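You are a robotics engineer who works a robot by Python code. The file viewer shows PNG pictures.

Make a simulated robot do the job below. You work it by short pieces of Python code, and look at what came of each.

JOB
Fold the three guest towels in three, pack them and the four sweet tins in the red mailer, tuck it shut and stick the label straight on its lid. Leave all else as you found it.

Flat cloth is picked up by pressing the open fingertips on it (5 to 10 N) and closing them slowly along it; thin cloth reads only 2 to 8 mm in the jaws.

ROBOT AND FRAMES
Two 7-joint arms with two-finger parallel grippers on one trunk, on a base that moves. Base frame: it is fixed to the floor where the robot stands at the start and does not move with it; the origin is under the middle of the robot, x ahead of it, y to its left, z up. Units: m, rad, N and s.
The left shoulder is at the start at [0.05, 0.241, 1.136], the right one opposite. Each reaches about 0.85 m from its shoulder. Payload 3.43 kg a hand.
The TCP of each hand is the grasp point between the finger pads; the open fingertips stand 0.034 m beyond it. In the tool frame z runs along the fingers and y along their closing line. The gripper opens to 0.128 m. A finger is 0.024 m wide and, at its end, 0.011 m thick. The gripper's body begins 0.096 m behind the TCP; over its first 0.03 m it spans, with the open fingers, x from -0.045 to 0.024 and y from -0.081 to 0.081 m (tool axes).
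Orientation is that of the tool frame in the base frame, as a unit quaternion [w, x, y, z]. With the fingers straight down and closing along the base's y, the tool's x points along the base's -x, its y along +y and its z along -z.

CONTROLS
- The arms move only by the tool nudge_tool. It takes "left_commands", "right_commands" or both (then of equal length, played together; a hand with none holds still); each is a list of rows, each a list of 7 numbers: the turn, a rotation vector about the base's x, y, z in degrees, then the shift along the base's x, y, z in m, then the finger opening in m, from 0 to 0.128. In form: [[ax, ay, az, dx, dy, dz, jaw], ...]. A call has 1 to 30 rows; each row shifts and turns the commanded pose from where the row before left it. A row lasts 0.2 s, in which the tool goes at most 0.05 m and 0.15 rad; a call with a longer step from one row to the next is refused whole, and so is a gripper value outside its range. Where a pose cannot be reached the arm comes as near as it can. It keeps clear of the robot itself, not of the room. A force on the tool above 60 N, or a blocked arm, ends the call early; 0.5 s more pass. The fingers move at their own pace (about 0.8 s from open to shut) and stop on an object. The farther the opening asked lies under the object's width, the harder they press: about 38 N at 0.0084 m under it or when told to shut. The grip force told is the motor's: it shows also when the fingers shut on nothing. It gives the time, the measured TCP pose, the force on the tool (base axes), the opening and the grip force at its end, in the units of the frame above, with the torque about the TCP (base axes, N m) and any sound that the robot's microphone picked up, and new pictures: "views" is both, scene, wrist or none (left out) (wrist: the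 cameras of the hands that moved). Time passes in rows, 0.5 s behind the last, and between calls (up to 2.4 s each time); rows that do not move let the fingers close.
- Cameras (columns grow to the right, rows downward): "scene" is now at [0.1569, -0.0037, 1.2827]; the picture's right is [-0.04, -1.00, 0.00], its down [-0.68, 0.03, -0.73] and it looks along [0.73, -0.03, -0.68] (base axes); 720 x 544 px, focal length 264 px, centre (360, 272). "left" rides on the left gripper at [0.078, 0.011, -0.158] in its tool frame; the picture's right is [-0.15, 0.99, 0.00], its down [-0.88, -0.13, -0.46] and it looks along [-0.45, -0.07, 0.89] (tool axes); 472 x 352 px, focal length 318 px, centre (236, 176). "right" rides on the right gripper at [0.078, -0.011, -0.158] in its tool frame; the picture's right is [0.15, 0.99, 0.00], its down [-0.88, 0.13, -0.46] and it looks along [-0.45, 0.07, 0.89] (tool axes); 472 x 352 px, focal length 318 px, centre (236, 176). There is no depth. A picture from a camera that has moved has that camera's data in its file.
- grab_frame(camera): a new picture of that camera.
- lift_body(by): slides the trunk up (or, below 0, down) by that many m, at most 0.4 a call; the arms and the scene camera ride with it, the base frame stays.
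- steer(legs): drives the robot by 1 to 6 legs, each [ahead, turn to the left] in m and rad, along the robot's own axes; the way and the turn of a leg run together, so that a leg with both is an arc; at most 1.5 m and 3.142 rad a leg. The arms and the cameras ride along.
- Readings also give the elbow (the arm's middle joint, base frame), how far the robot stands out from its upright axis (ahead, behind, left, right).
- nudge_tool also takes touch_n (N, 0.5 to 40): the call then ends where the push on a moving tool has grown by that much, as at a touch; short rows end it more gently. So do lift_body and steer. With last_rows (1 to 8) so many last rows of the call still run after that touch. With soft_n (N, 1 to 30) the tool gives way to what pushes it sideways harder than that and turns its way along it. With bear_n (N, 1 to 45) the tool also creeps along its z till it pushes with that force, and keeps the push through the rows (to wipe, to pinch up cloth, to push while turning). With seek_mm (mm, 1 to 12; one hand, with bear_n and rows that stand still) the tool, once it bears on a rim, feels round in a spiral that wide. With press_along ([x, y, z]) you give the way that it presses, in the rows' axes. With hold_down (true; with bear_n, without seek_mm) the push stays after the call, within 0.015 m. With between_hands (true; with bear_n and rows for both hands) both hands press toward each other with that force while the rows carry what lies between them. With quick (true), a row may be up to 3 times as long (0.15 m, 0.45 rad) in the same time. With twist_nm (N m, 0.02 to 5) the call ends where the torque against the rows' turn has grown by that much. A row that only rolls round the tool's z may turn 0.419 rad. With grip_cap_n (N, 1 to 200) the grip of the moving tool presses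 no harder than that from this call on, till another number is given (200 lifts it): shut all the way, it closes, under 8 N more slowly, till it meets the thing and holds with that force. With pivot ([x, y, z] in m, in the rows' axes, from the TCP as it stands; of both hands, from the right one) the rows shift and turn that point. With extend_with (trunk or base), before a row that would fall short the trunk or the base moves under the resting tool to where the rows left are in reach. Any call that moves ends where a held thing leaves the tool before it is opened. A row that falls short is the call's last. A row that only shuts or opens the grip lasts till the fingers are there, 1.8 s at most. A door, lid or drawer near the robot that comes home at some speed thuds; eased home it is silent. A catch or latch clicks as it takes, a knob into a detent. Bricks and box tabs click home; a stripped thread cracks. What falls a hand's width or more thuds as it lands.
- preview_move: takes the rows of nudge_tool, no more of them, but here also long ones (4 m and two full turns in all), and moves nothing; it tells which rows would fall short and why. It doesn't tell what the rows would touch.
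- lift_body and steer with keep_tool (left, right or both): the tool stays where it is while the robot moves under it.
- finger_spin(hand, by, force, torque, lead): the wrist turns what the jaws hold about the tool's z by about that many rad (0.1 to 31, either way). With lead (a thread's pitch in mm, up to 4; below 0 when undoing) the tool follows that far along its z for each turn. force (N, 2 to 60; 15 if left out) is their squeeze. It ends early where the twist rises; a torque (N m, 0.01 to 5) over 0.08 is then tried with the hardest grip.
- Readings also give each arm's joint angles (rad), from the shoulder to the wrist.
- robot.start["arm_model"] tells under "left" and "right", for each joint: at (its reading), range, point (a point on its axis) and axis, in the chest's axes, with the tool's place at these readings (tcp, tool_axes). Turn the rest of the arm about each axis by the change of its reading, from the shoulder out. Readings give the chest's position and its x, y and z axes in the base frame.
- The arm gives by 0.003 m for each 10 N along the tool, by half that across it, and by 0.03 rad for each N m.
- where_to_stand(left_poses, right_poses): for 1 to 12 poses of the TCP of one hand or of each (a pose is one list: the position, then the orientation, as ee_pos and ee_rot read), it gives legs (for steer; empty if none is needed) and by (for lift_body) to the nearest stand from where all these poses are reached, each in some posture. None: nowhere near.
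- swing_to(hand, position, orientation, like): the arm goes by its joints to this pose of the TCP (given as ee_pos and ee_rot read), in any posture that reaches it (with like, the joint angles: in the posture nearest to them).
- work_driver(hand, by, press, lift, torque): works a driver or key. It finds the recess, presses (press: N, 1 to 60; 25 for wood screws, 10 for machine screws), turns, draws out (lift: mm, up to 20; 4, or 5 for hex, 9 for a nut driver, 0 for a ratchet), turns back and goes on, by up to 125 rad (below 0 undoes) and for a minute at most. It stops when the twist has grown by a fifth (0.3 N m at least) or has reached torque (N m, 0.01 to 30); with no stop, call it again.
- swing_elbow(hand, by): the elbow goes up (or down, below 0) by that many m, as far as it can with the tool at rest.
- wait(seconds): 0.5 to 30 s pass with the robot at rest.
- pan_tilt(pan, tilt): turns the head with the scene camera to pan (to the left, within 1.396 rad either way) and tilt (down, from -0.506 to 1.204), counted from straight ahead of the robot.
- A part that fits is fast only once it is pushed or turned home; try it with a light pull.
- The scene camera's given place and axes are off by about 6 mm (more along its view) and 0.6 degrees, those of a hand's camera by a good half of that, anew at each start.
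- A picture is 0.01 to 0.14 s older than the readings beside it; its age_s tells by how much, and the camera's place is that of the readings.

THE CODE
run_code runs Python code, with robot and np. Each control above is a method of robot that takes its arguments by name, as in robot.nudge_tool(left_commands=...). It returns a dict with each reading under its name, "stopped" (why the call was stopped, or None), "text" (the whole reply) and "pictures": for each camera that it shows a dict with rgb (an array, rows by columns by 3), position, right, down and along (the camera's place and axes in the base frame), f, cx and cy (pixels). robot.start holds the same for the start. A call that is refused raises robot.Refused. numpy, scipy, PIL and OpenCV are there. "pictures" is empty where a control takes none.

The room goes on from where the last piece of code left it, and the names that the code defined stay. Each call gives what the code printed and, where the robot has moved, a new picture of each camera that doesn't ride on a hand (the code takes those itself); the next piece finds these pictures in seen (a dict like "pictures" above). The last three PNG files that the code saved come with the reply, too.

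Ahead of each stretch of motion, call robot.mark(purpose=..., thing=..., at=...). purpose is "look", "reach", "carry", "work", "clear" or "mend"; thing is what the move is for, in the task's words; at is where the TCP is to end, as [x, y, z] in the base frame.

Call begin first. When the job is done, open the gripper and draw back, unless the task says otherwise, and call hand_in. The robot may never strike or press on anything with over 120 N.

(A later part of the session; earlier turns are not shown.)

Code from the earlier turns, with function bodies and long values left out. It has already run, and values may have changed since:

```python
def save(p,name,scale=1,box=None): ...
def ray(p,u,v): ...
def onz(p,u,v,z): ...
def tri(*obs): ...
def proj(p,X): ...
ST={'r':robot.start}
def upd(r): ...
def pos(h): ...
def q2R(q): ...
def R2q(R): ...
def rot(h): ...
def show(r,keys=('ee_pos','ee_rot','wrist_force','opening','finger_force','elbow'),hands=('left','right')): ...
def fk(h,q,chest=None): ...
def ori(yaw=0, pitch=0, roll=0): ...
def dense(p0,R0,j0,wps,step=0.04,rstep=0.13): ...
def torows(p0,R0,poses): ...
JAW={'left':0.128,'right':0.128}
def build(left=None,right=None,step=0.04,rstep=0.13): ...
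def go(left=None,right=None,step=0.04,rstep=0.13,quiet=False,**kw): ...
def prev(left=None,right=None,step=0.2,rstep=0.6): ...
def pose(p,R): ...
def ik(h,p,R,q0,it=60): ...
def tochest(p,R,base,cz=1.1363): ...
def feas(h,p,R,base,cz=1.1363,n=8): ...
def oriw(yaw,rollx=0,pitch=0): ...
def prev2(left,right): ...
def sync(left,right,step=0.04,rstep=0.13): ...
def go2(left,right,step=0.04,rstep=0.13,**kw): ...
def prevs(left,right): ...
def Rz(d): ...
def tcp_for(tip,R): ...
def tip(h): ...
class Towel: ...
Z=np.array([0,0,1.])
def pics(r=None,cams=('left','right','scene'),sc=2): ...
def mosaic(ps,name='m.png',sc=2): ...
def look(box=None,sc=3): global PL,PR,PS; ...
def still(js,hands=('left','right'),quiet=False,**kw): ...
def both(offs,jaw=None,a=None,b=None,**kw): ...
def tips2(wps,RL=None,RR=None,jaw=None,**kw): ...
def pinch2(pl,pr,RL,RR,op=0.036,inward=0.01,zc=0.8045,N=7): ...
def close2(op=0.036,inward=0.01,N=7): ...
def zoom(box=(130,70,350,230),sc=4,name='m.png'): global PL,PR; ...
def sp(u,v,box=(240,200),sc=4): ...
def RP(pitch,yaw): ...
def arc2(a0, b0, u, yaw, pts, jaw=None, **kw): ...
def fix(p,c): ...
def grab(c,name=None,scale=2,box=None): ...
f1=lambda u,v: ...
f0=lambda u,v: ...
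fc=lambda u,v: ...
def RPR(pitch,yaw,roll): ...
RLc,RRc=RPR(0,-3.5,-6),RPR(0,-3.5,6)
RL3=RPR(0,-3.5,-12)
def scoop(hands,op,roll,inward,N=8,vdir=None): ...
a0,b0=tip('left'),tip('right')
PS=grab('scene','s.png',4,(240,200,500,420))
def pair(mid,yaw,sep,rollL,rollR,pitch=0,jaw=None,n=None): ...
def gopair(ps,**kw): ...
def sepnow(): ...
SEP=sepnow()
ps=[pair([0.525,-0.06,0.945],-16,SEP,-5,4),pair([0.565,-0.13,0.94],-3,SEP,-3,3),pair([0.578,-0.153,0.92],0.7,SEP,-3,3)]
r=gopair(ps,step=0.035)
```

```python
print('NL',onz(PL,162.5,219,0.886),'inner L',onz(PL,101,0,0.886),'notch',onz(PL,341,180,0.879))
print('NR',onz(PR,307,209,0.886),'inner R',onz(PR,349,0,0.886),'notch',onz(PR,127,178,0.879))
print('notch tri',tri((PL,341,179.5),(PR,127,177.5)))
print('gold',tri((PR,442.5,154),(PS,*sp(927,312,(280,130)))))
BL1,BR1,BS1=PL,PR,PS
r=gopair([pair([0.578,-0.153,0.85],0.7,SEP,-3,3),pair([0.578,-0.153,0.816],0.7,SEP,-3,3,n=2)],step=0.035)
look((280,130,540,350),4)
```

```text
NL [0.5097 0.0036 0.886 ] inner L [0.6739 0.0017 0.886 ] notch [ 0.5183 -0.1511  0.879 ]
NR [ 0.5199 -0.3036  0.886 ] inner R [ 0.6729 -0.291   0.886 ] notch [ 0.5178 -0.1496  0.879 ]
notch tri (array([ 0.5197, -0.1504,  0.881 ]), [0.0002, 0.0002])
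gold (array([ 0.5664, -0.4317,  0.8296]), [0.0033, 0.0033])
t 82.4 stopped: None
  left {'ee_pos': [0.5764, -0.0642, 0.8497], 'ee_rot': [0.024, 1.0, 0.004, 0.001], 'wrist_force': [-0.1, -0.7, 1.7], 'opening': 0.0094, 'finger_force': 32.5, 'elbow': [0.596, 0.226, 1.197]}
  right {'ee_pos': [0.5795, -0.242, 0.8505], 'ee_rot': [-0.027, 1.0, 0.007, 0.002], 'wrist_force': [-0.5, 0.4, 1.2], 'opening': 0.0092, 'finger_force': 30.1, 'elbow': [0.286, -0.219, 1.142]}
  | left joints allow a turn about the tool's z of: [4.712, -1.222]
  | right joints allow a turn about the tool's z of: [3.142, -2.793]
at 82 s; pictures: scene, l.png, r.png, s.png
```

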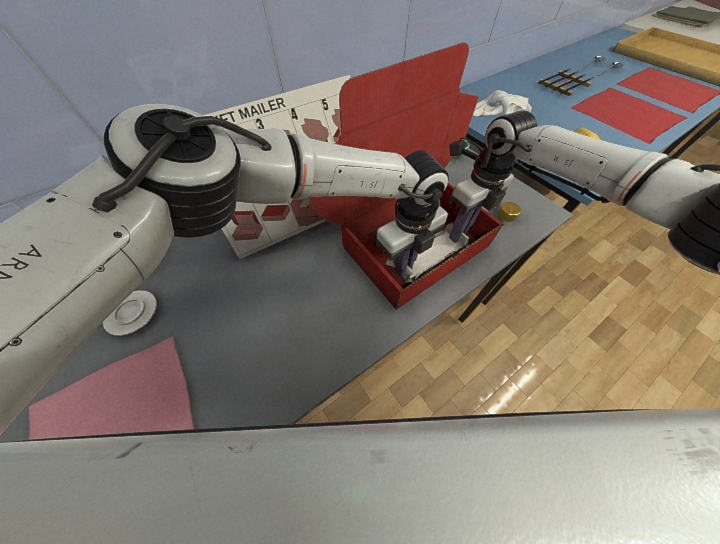

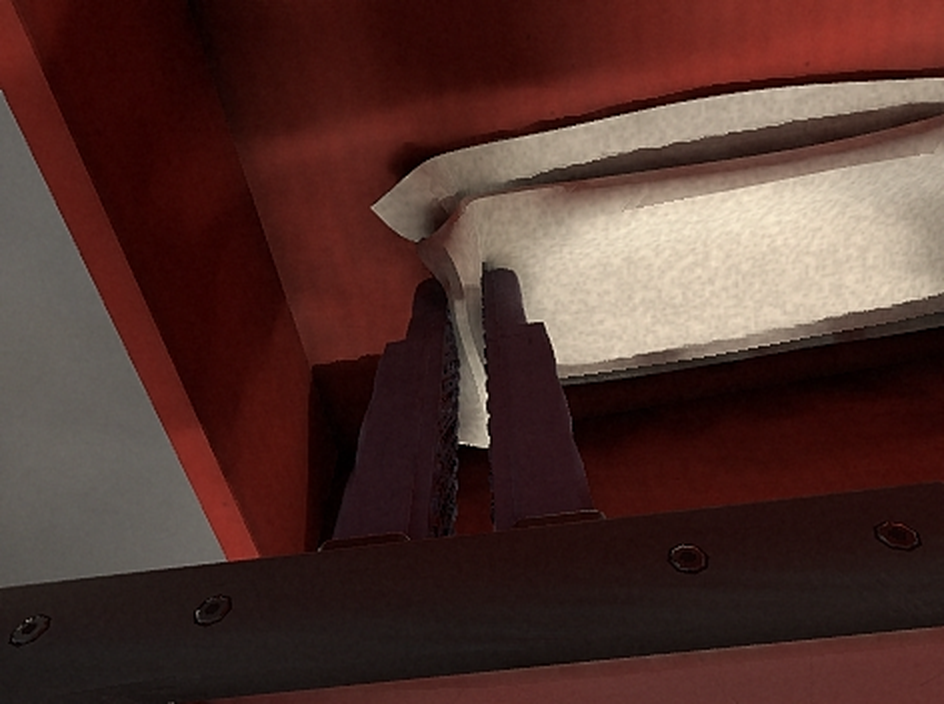

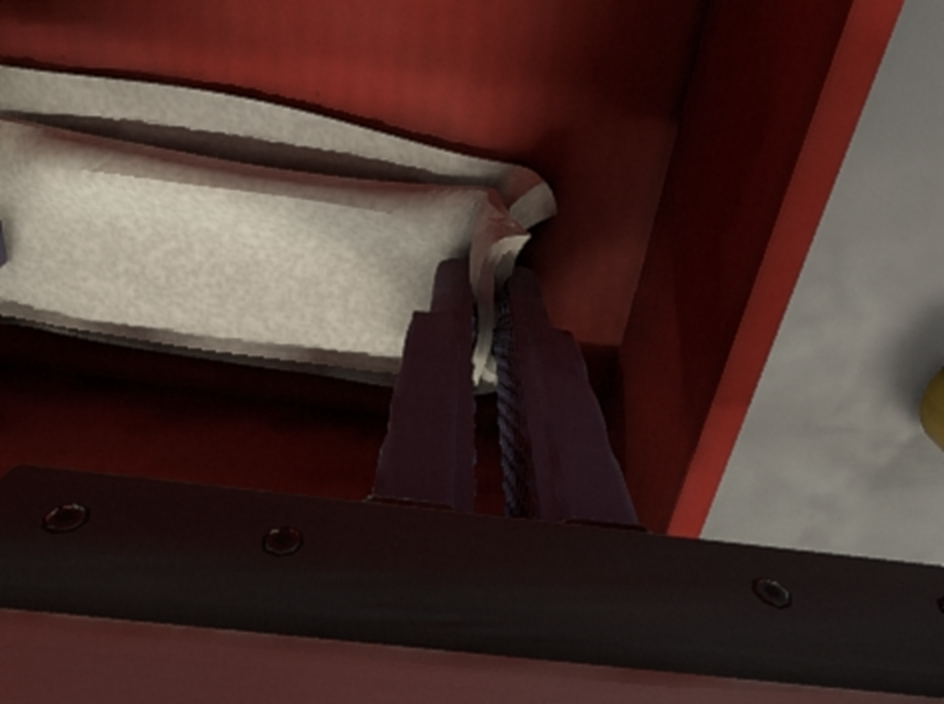

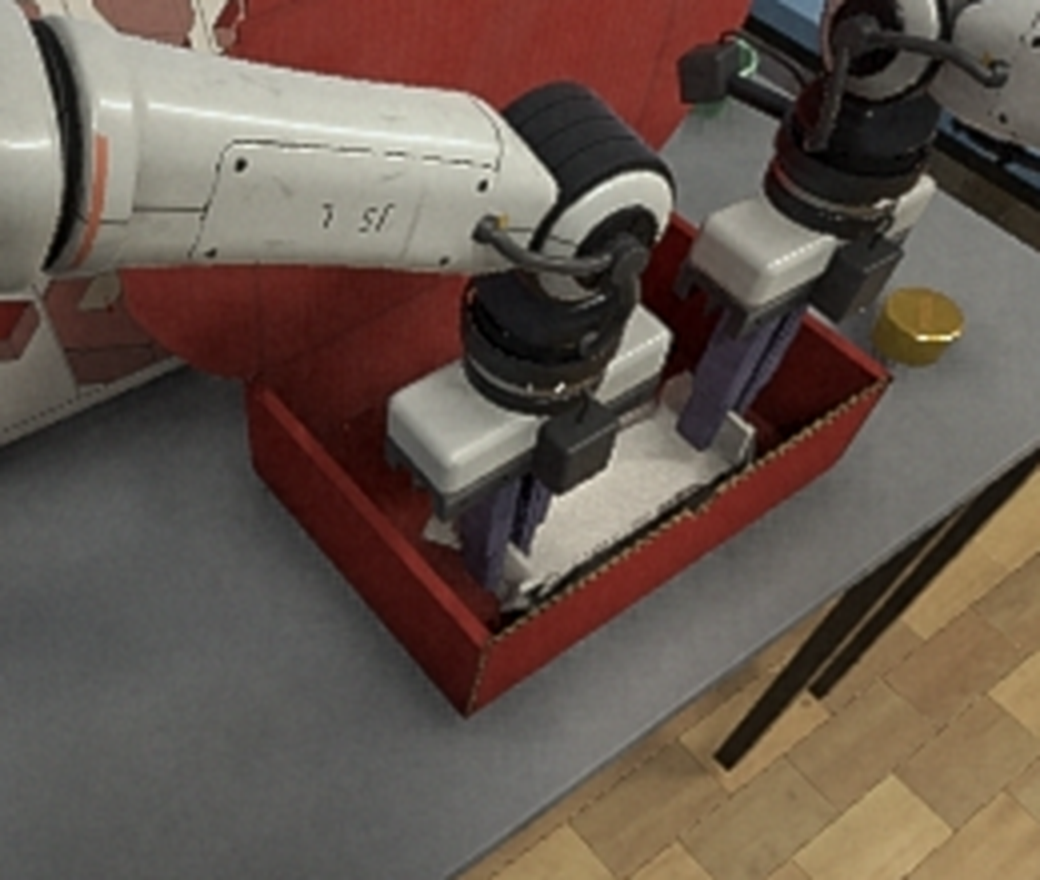

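```python
robot.mark(purpose="clear",thing="folded white guest towel",at=[0.575,-0.064,0.97])
r=still([0.03],quiet=True)
r=gopair([pair([0.578,-0.153,0.84],0.7,SEP,-3,3,n=2),pair([0.575,-0.153,0.935],0.7,SEP+0.01,-3,3)],step=0.04)
look((280,130,540,350),4)
```

```text
t 84.4 stopped: None
  left {'ee_pos': [0.5739, -0.0593, 0.9688], 'ee_rot': [0.025, 1.0, 0.009, 0.001], 'wrist_force': [-0.5, -0.1, -0.6], 'opening': 0.0304, 'finger_force': 0.1, 'elbow': [0.609, 0.244, 1.27]}
  right {'ee_pos': [0.5764, -0.2457, 0.9689], 'ee_rot': [-0.023, 1.0, 0.006, 0.001], 'wrist_force': [0.8, 0.1, -0.4], 'opening': 0.0301, 'finger_force': 0.1, 'elbow': [0.276, -0.232, 1.197]}
  | left joints allow a turn about the tool's z of: [4.712, -1.222]
  | right joints allow a turn about the tool's z of: [2.967, -2.967]
at 84 s; pictures: scene, l.png, r.png, s.png
```

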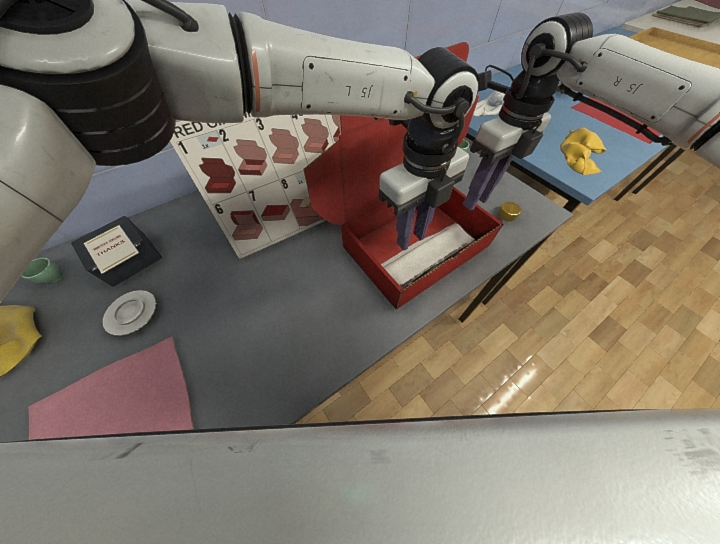

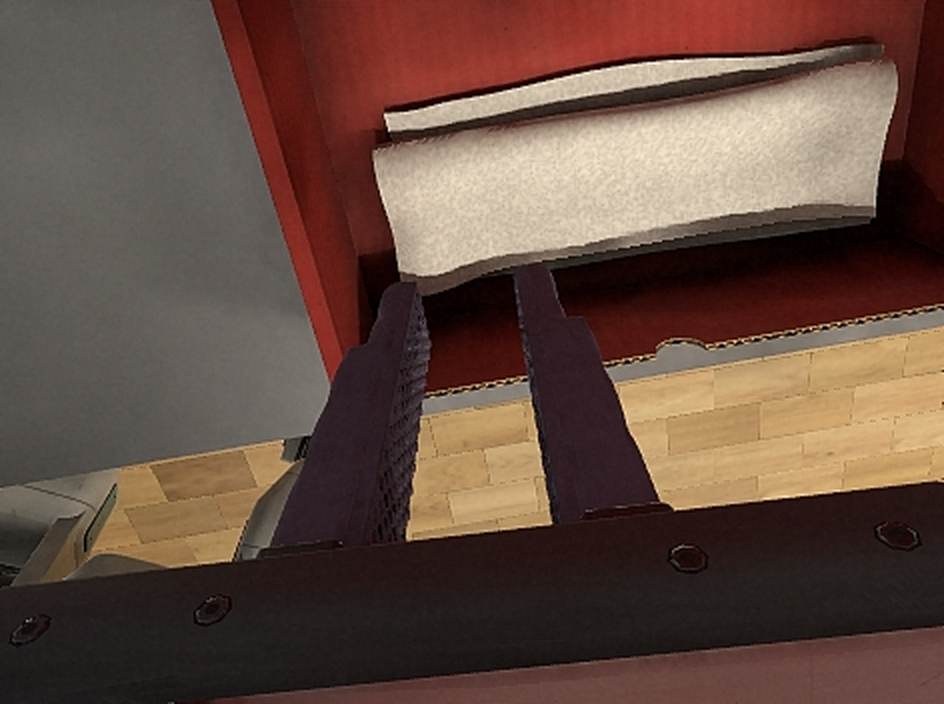

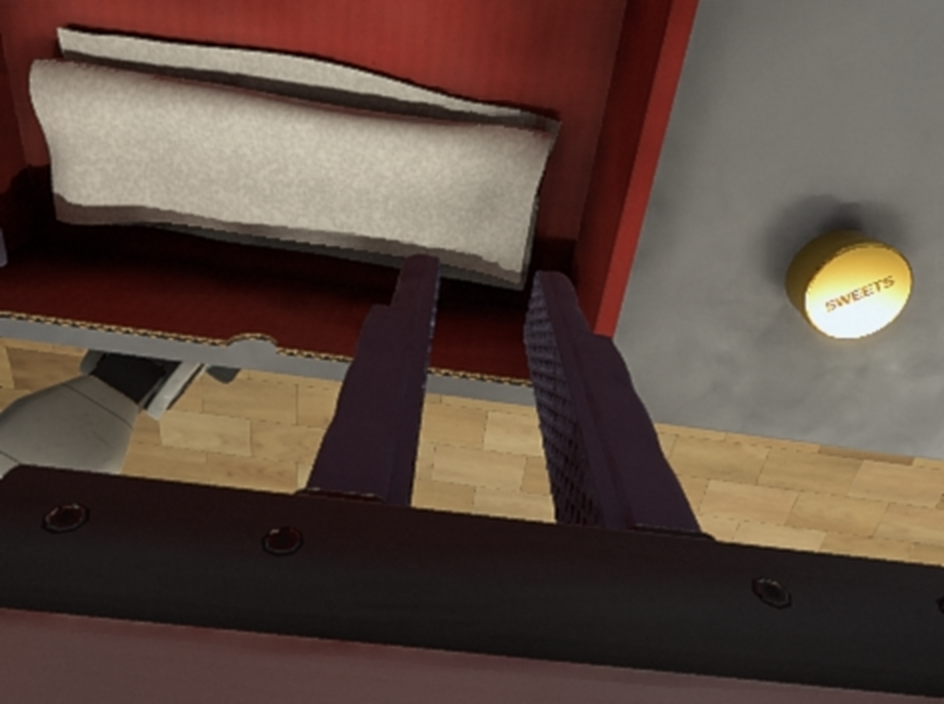

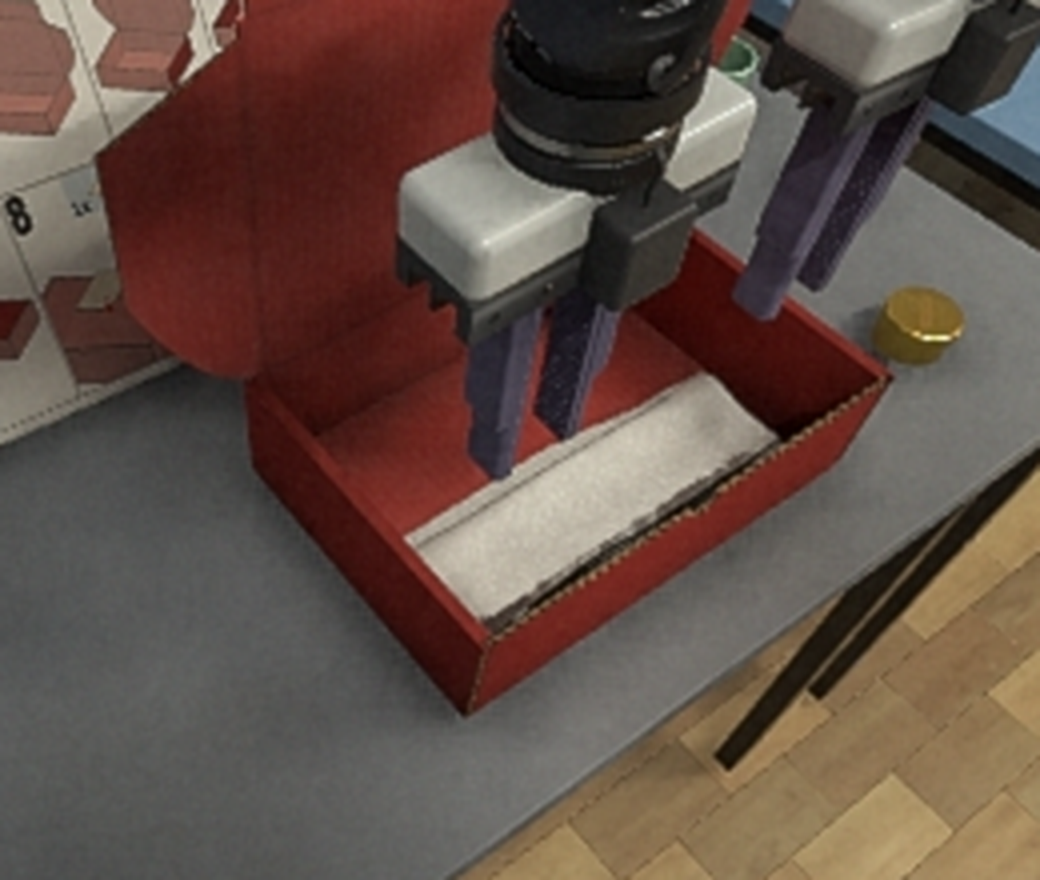

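```python
def base(): return np.array(ST['base'])
def steer(legs,**kw):
    r=upd(robot.steer(legs=legs,**kw)); ST['base']=r['robot x, y, heading']; show(r); print(r['robot x, y, heading']); return r
robot.mark(purpose="reach",thing="pink guest towel",at=[0.487,0.67,0.865])
r=gopair([pair([0.53,-0.06,0.945],-18,0.2,0,0,jaw=0.036),pair([0.51,0.06,0.945],-40,0.205,0,0,jaw=0.036)],step=0.045,quiet=True)
r=steer([[0,0.99]])
PK=r['pictures']['scene']; save(PK,'s.png',2)
```

```text
t 89.3 stopped: None
  left {'ee_pos': [0.5435, 0.4878, 0.9794], 'ee_rot': [0.001, 0.991, 0.136, 0.002], 'wrist_force': [-1.6, 0.7, -0.7], 'opening': 0.0364, 'finger_force': 0.1, 'elbow': [0.3869, 0.727, 1.312]}
  right {'ee_pos': [0.6014, 0.2913, 0.9793], 'ee_rot': [0.0, 0.99, 0.139, -0.002], 'wrist_force': [-0.5, -1.6, -0.2], 'opening': 0.0362, 'finger_force': 0.2, 'elbow': [0.676, 0.001, 1.191]}
[0.2286, 0.2821, 0.435]
at 89 s; pictures: scene, s.png
```

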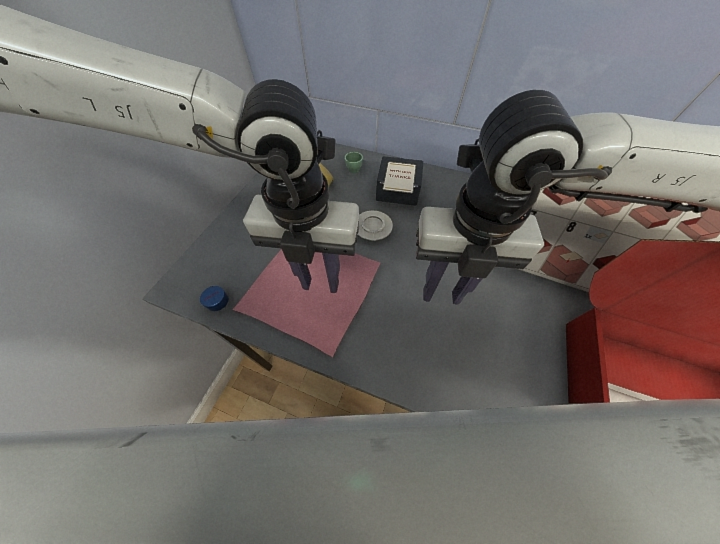

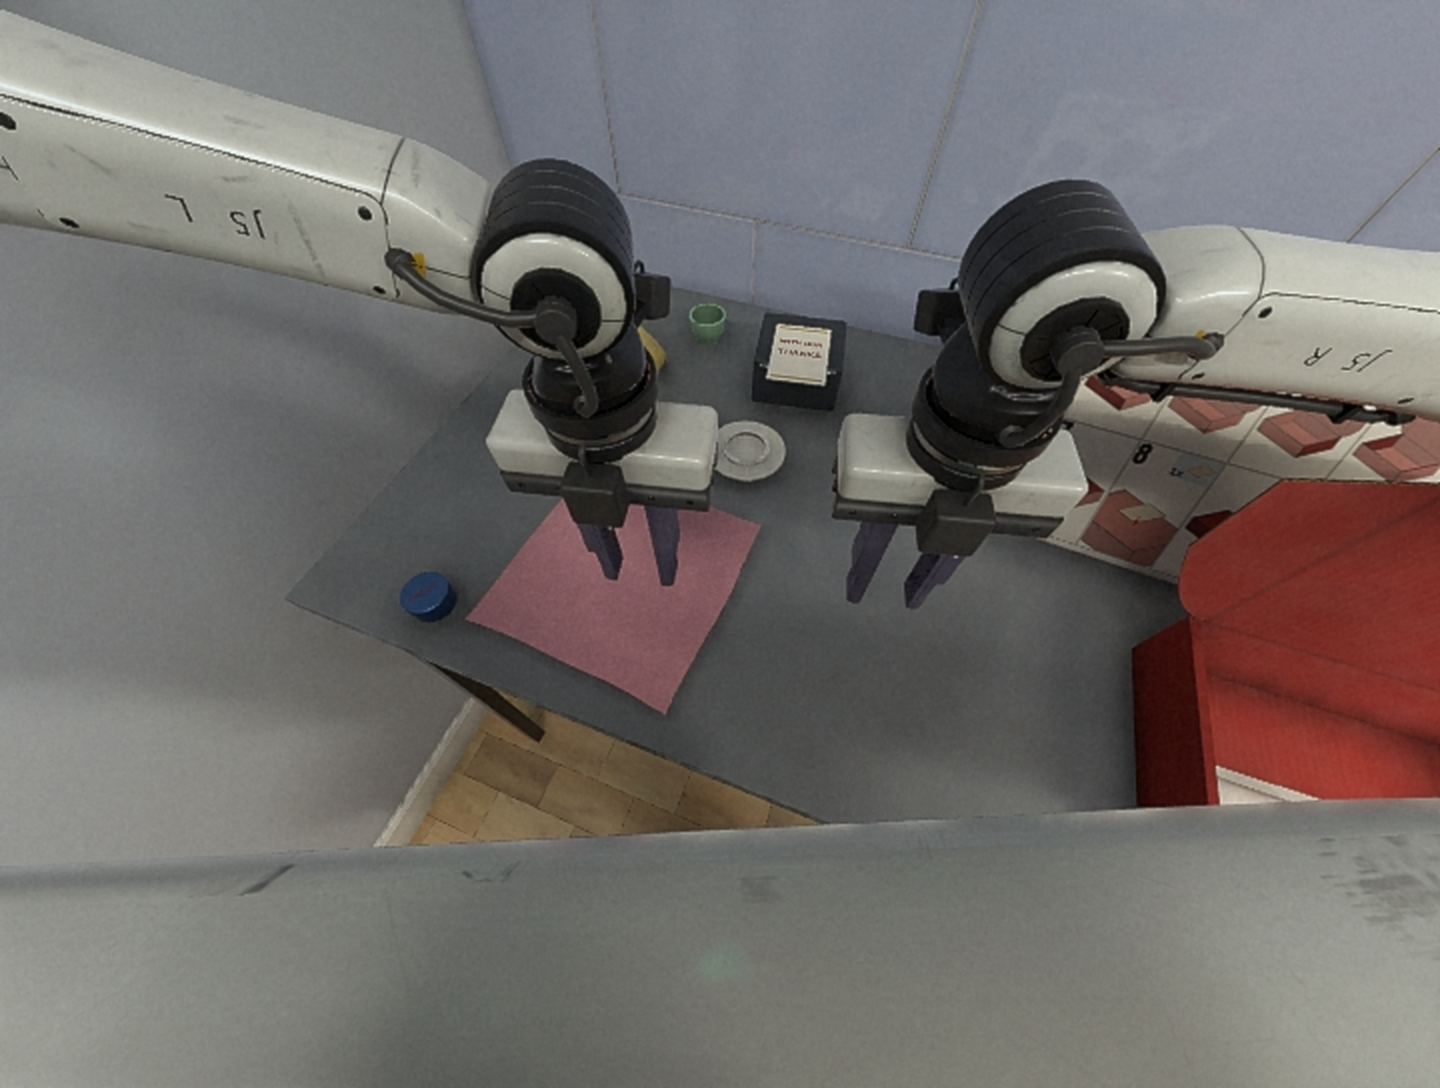

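```python
print(onz(PK,233,309.5,0.805),onz(PK,333,357,0.805),onz(PK,380,263,0.805))
yw=-2.3
ps=[pair([0.50,0.53,0.90],4,0.205,0,0),pair([0.484,0.566,0.832],yw,0.203,0,0)]
prevs([p[0] for p in ps],[p[1] for p in ps])
r=gopair(ps,step=0.04)
look((180,180,440,400),4)
```

```text
[0.4824 0.6937 0.805 ] [0.4724 0.4441 0.805 ] [0.7233 0.4347 0.805 ]
every row is in reach
t 91.3 stopped: None
  left {'ee_pos': [0.4875, 0.6675, 0.8658], 'ee_rot': [0.0, 1.0, -0.019, 0.0], 'wrist_force': [-1.4, -1.6, 0.3], 'opening': 0.0364, 'finger_force': 0.0, 'elbow': [0.266, 0.819, 1.237]}
  right {'ee_pos': [0.4793, 0.465, 0.8651], 'ee_rot': [0.001, 1.0, -0.021, 0.002], 'wrist_force': [0.4, 0.4, -0.3], 'opening': 0.0362, 'finger_force': 0.1, 'elbow': [0.644, 0.215, 1.117]}
  | left joints allow a turn about the tool's z of: [3.491, -2.269]
  | right joints allow a turn about the tool's z of: [1.047, -5.236]
at 91 s; pictures: scene, l.png, r.png, s.png
```

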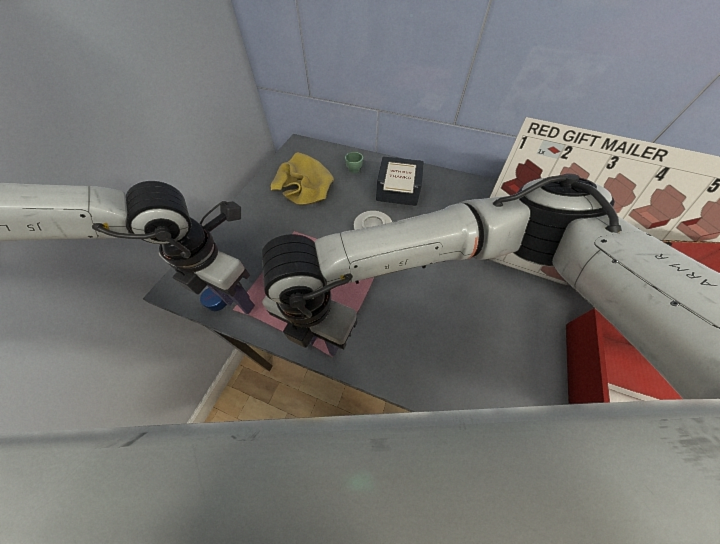

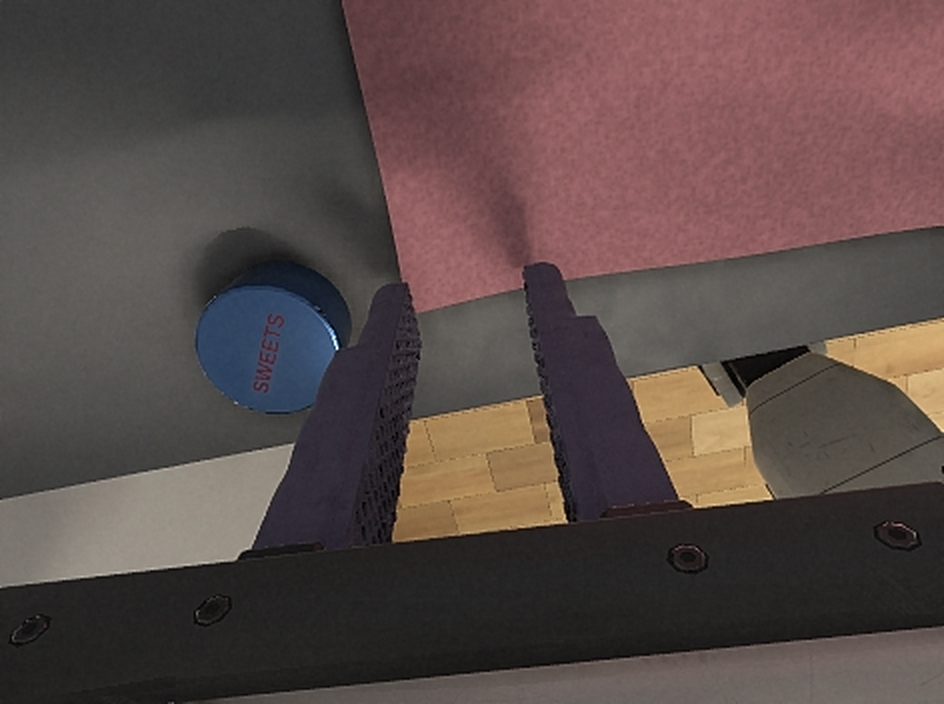

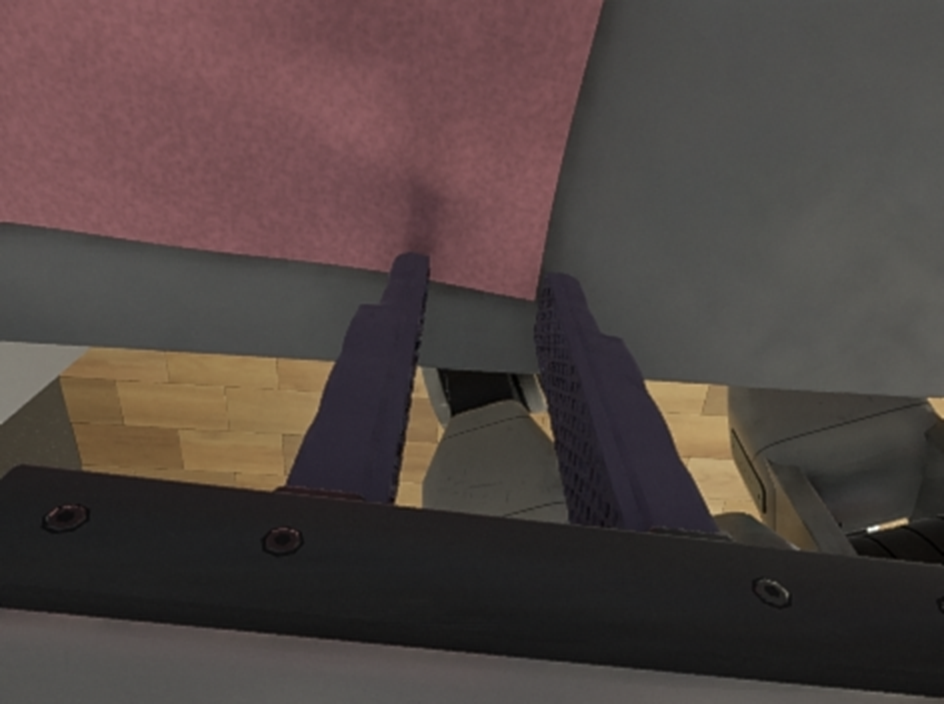

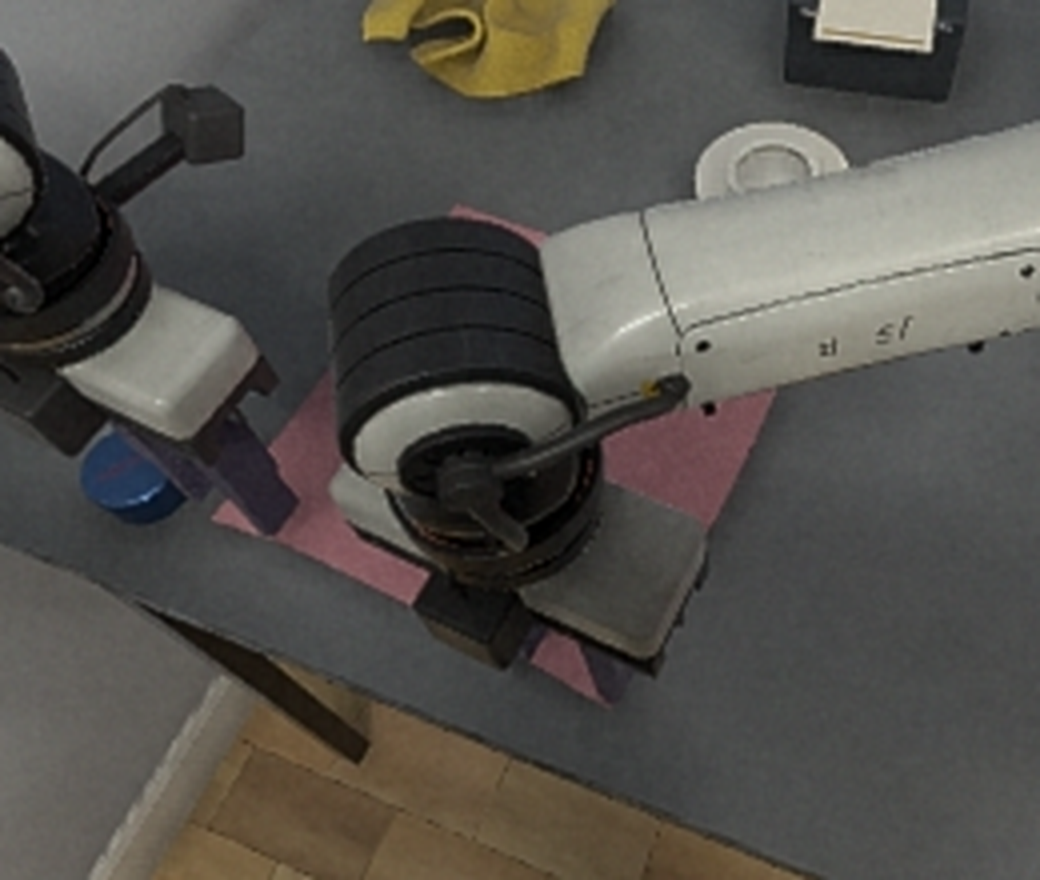

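```python
print('L',onz(PL,209,156,0.805),onz(PL,260,146,0.805),onz(PL,200,137,0.805),onz(PL,171,0,0.805),'tin',onz(PL,174,168,0.815),onz(PL,134,174,0.829))
print('R',onz(PR,267.5,150,0.805),onz(PR,217,140,0.805),onz(PR,302,0,0.805))
RF=RP(0,yw)
pl=np.array([0.487,0.671,0]);pr=np.array([0.478,0.465,0])
robot.mark(purpose="reach",thing="pink guest towel",at=[0.487,0.671,0.838])
r=pinch2(pl,pr,RF,RF,zc=0.804)
zoom()
```

```text
L [0.4758 0.6902 0.805 ] [0.4767 0.6513 0.805 ] [0.4918 0.6933 0.805 ] [0.5803 0.6899 0.805 ] tin [0.4753 0.7158 0.815 ] [0.482 0.74  0.829]
R [0.4692 0.4435 0.805 ] [0.4732 0.4815 0.805 ] [0.5683 0.4369 0.805 ]
contact [-0.9, -0.6, 1.6] [0.0, 1.7, 1.3] [0.4881 0.6711 0.8047] [0.4784 0.4648 0.8047]
bear [-1.4, 0.5, 6.4] [0.0, -0.6, 7.9] [0.4879 0.6709 0.8038] [0.4785 0.465  0.8031]
at 93 s; pictures: scene, m.png
```

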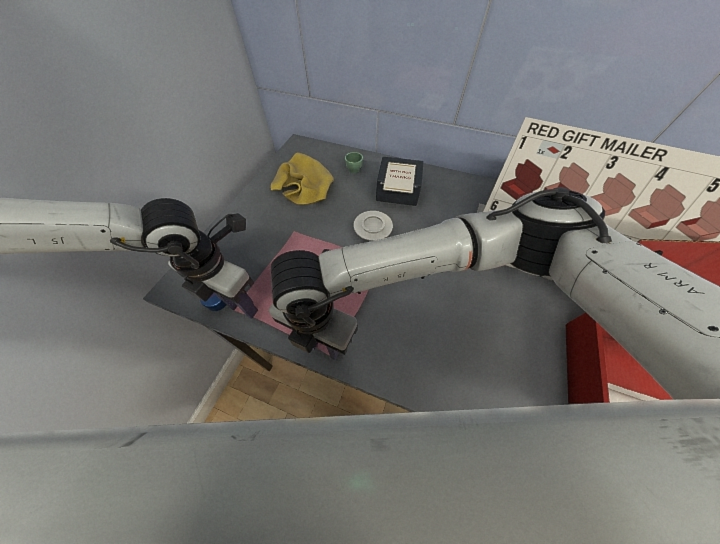

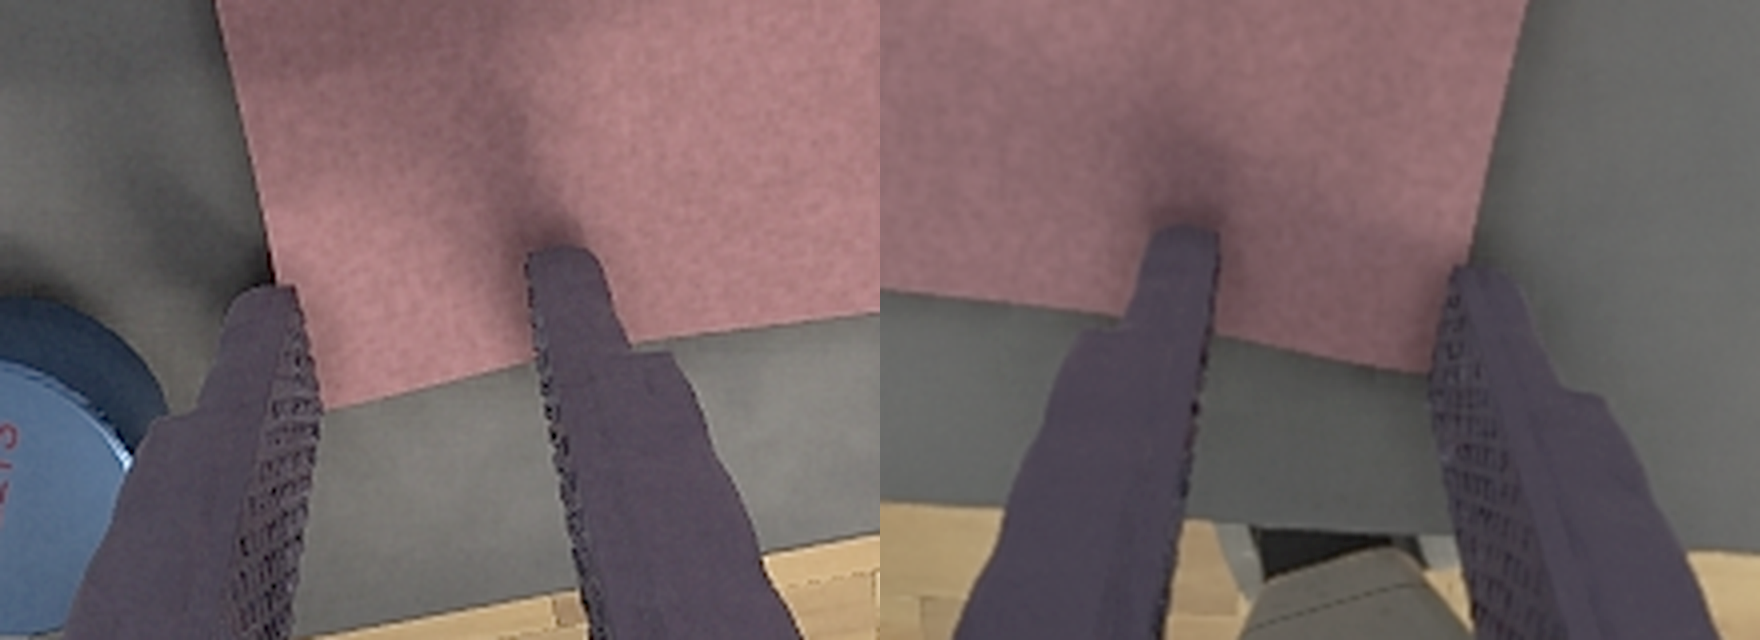

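```python
robot.mark(purpose="work",thing="pink guest towel",at=[0.693,0.655,0.915])
r=close2(inward=0.008)
zoom(name='a.png')
a0,b0=tip('left'),tip('right'); u_=Rz(yw).apply([1,0,0])
if r['left_opening']>0.002 and r['right_opening']>0.002:
    r=arc2(a0,b0,u_,yw,[(0.003,0.018,0,0),(0.028,0.05,0,0),(0.063,0.084,0,0.001),(0.097,0.118,0,0.001),(0.126,0.144,0,0.001),(0.144,0.147,0,0.001),(0.158,0.127,0,0.001),(0.181,0.103,0,0.001),(0.206,0.078,0,0.001)])
    look((180,160,440,380),4)
```

```text
t 95.3 stopped: None
  left {'ee_pos': [0.487, 0.6635, 0.8377], 'wrist_force': [-1.7, 1.6, 9.8], 'opening': 0.0049, 'finger_force': 4.5}
  right {'ee_pos': [0.4789, 0.4725, 0.8374], 'wrist_force': [-0.3, -0.3, 6.5], 'opening': 0.0085, 'finger_force': 24.0}
  | left joints allow a turn about the tool's z of: [3.665, -2.269]
  | right joints allow a turn about the tool's z of: [1.222, -5.236]
t 97.6 stopped: None
  left {'ee_pos': [0.6926, 0.6559, 0.9117], 'ee_rot': [0.001, 1.0, -0.016, 0.0], 'wrist_force': [-1.5, -0.9, -0.7], 'opening': 0.0024, 'finger_force': 37.4, 'elbow': [0.41, 0.724, 1.226]}
  right {'ee_pos': [0.6851, 0.4626, 0.9123], 'ee_rot': [0.0, 1.0, -0.02, -0.003], 'wrist_force': [1.1, -1.2, -0.3], 'opening': 0.0037, 'finger_force': 6.3, 'elbow': [0.674, 0.162, 1.158]}
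  | left joints allow a turn about the tool's z of: [3.142, -2.793]
  | right joints allow a turn about the tool's z of: [1.396, -4.538]
at 98 s; pictures: scene, l.png, r.png, s.png
```

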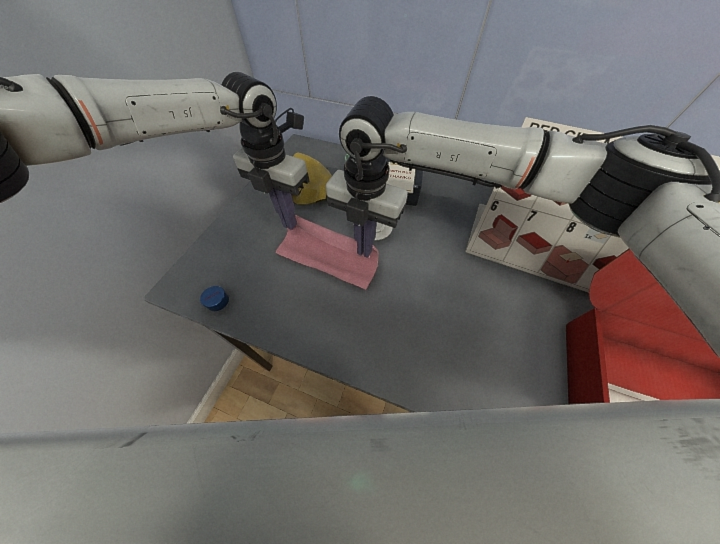

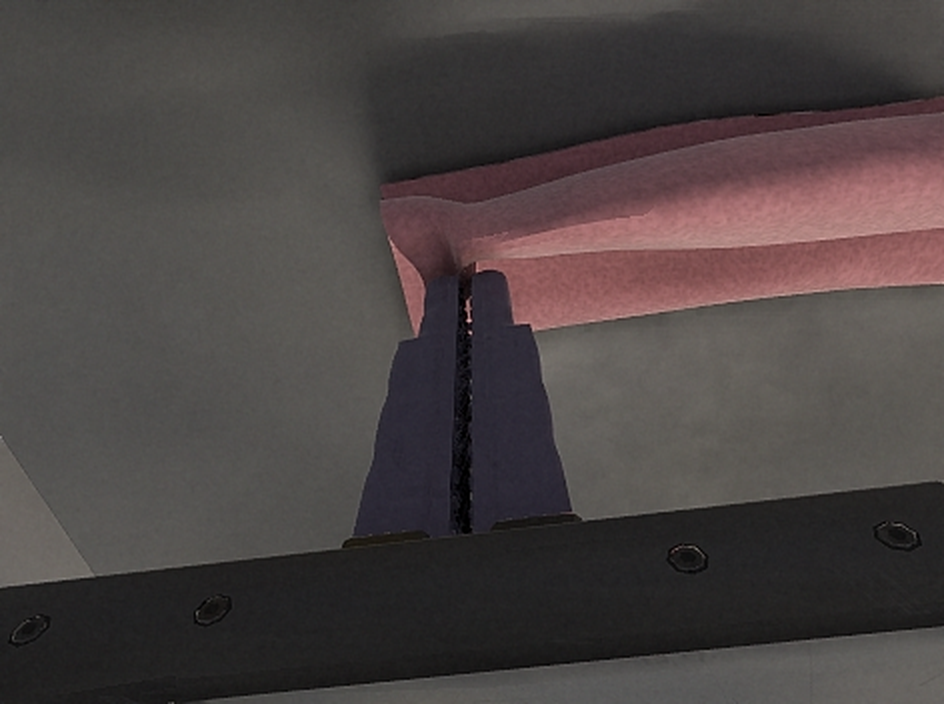

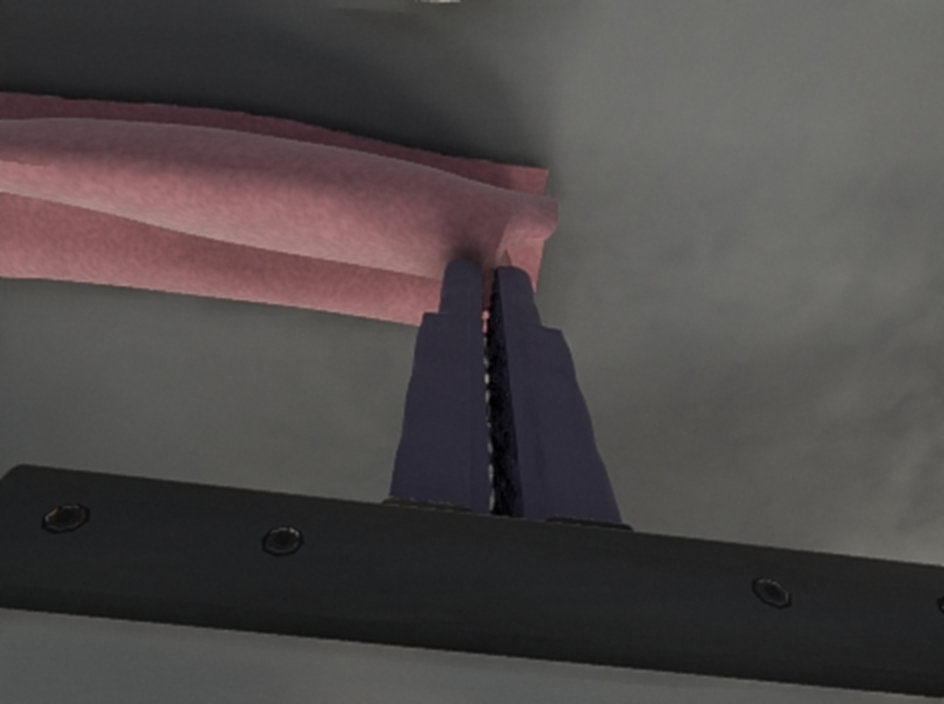

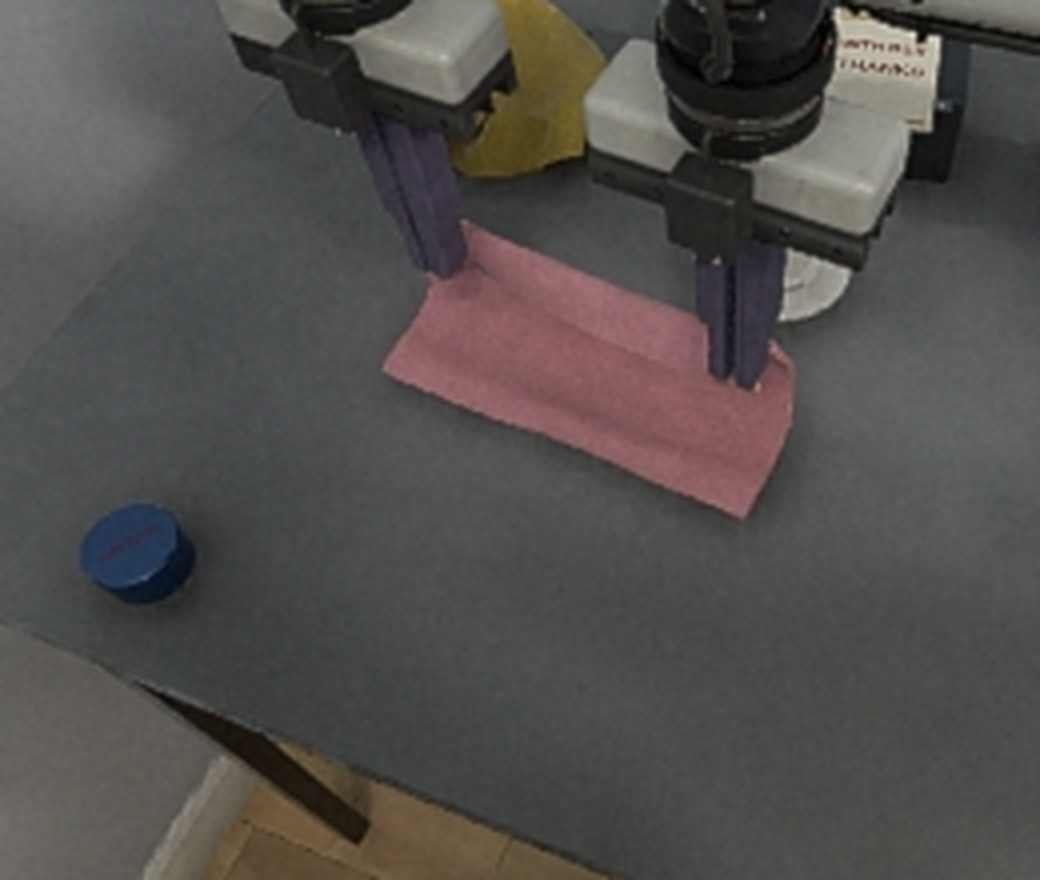

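```python
g=lambda u,v:sp(u,v,(180,160))
for u,v in [(385,371),(560,442),(743,518)]: print('fold',onz(PS,*g(u,v),0.810))
print('fold cam',onz(PL,270,164,0.81),onz(PL,430,143,0.81),onz(PR,205,162,0.81))
print('far',onz(PL,190,93,0.805),onz(PL,350,59,0.805),onz(PR,273.5,85,0.805),onz(PR,100,53,0.805))
print(tip('left'),tip('right'),a0,b0)
```

```text
fold [0.6509 0.6865 0.81  ]
fold [0.6449 0.5605 0.81  ]
fold [0.6381 0.4394 0.81  ]
fold cam [0.6458 0.6327 0.81  ] [0.6408 0.492  0.81  ] [0.6402 0.49   0.81  ]
far [0.7196 0.6893 0.805 ] [0.7229 0.5583 0.805 ] [0.7134 0.4383 0.805 ] [0.7235 0.5779 0.805 ]
[0.6926 0.6558 0.8777] [0.6849 0.4626 0.8783] [0.4869 0.6636 0.8037] [0.4789 0.4726 0.8034]
at 98 s; pictures: none, as the robot has not moved
```

```python
robot.mark(purpose="work",thing="pink guest towel",at=[0.651,0.66,0.853])
r=arc2(a0,b0,u_,yw,[(0.209,0.06,0,0.002),(0.2,0.042,0,0.002),(0.182,0.027,0,0.003),(0.164,0.016,0,0.003)])
look((180,160,440,380),4)
```

```text
t 99.0 stopped: None
  left {'ee_pos': [0.6513, 0.6602, 0.8541], 'ee_rot': [0.002, 1.0, -0.02, 0.001], 'wrist_force': [0.7, -1.0, 0.6], 'opening': 0.0024, 'finger_force': 37.6, 'elbow': [0.387, 0.748, 1.206]}
  right {'ee_pos': [0.6434, 0.4635, 0.8533], 'ee_rot': [-0.002, 1.0, -0.021, 0.0], 'wrist_force': [-0.4, 1.3, -0.4], 'opening': 0.0041, 'finger_force': 6.8, 'elbow': [0.665, 0.165, 1.126]}
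  | left joints allow a turn about the tool's z of: [3.316, -2.618]
  | right joints allow a turn about the tool's z of: [1.745, -4.712]
at 99 s; pictures: scene, l.png, r.png, s.png
```

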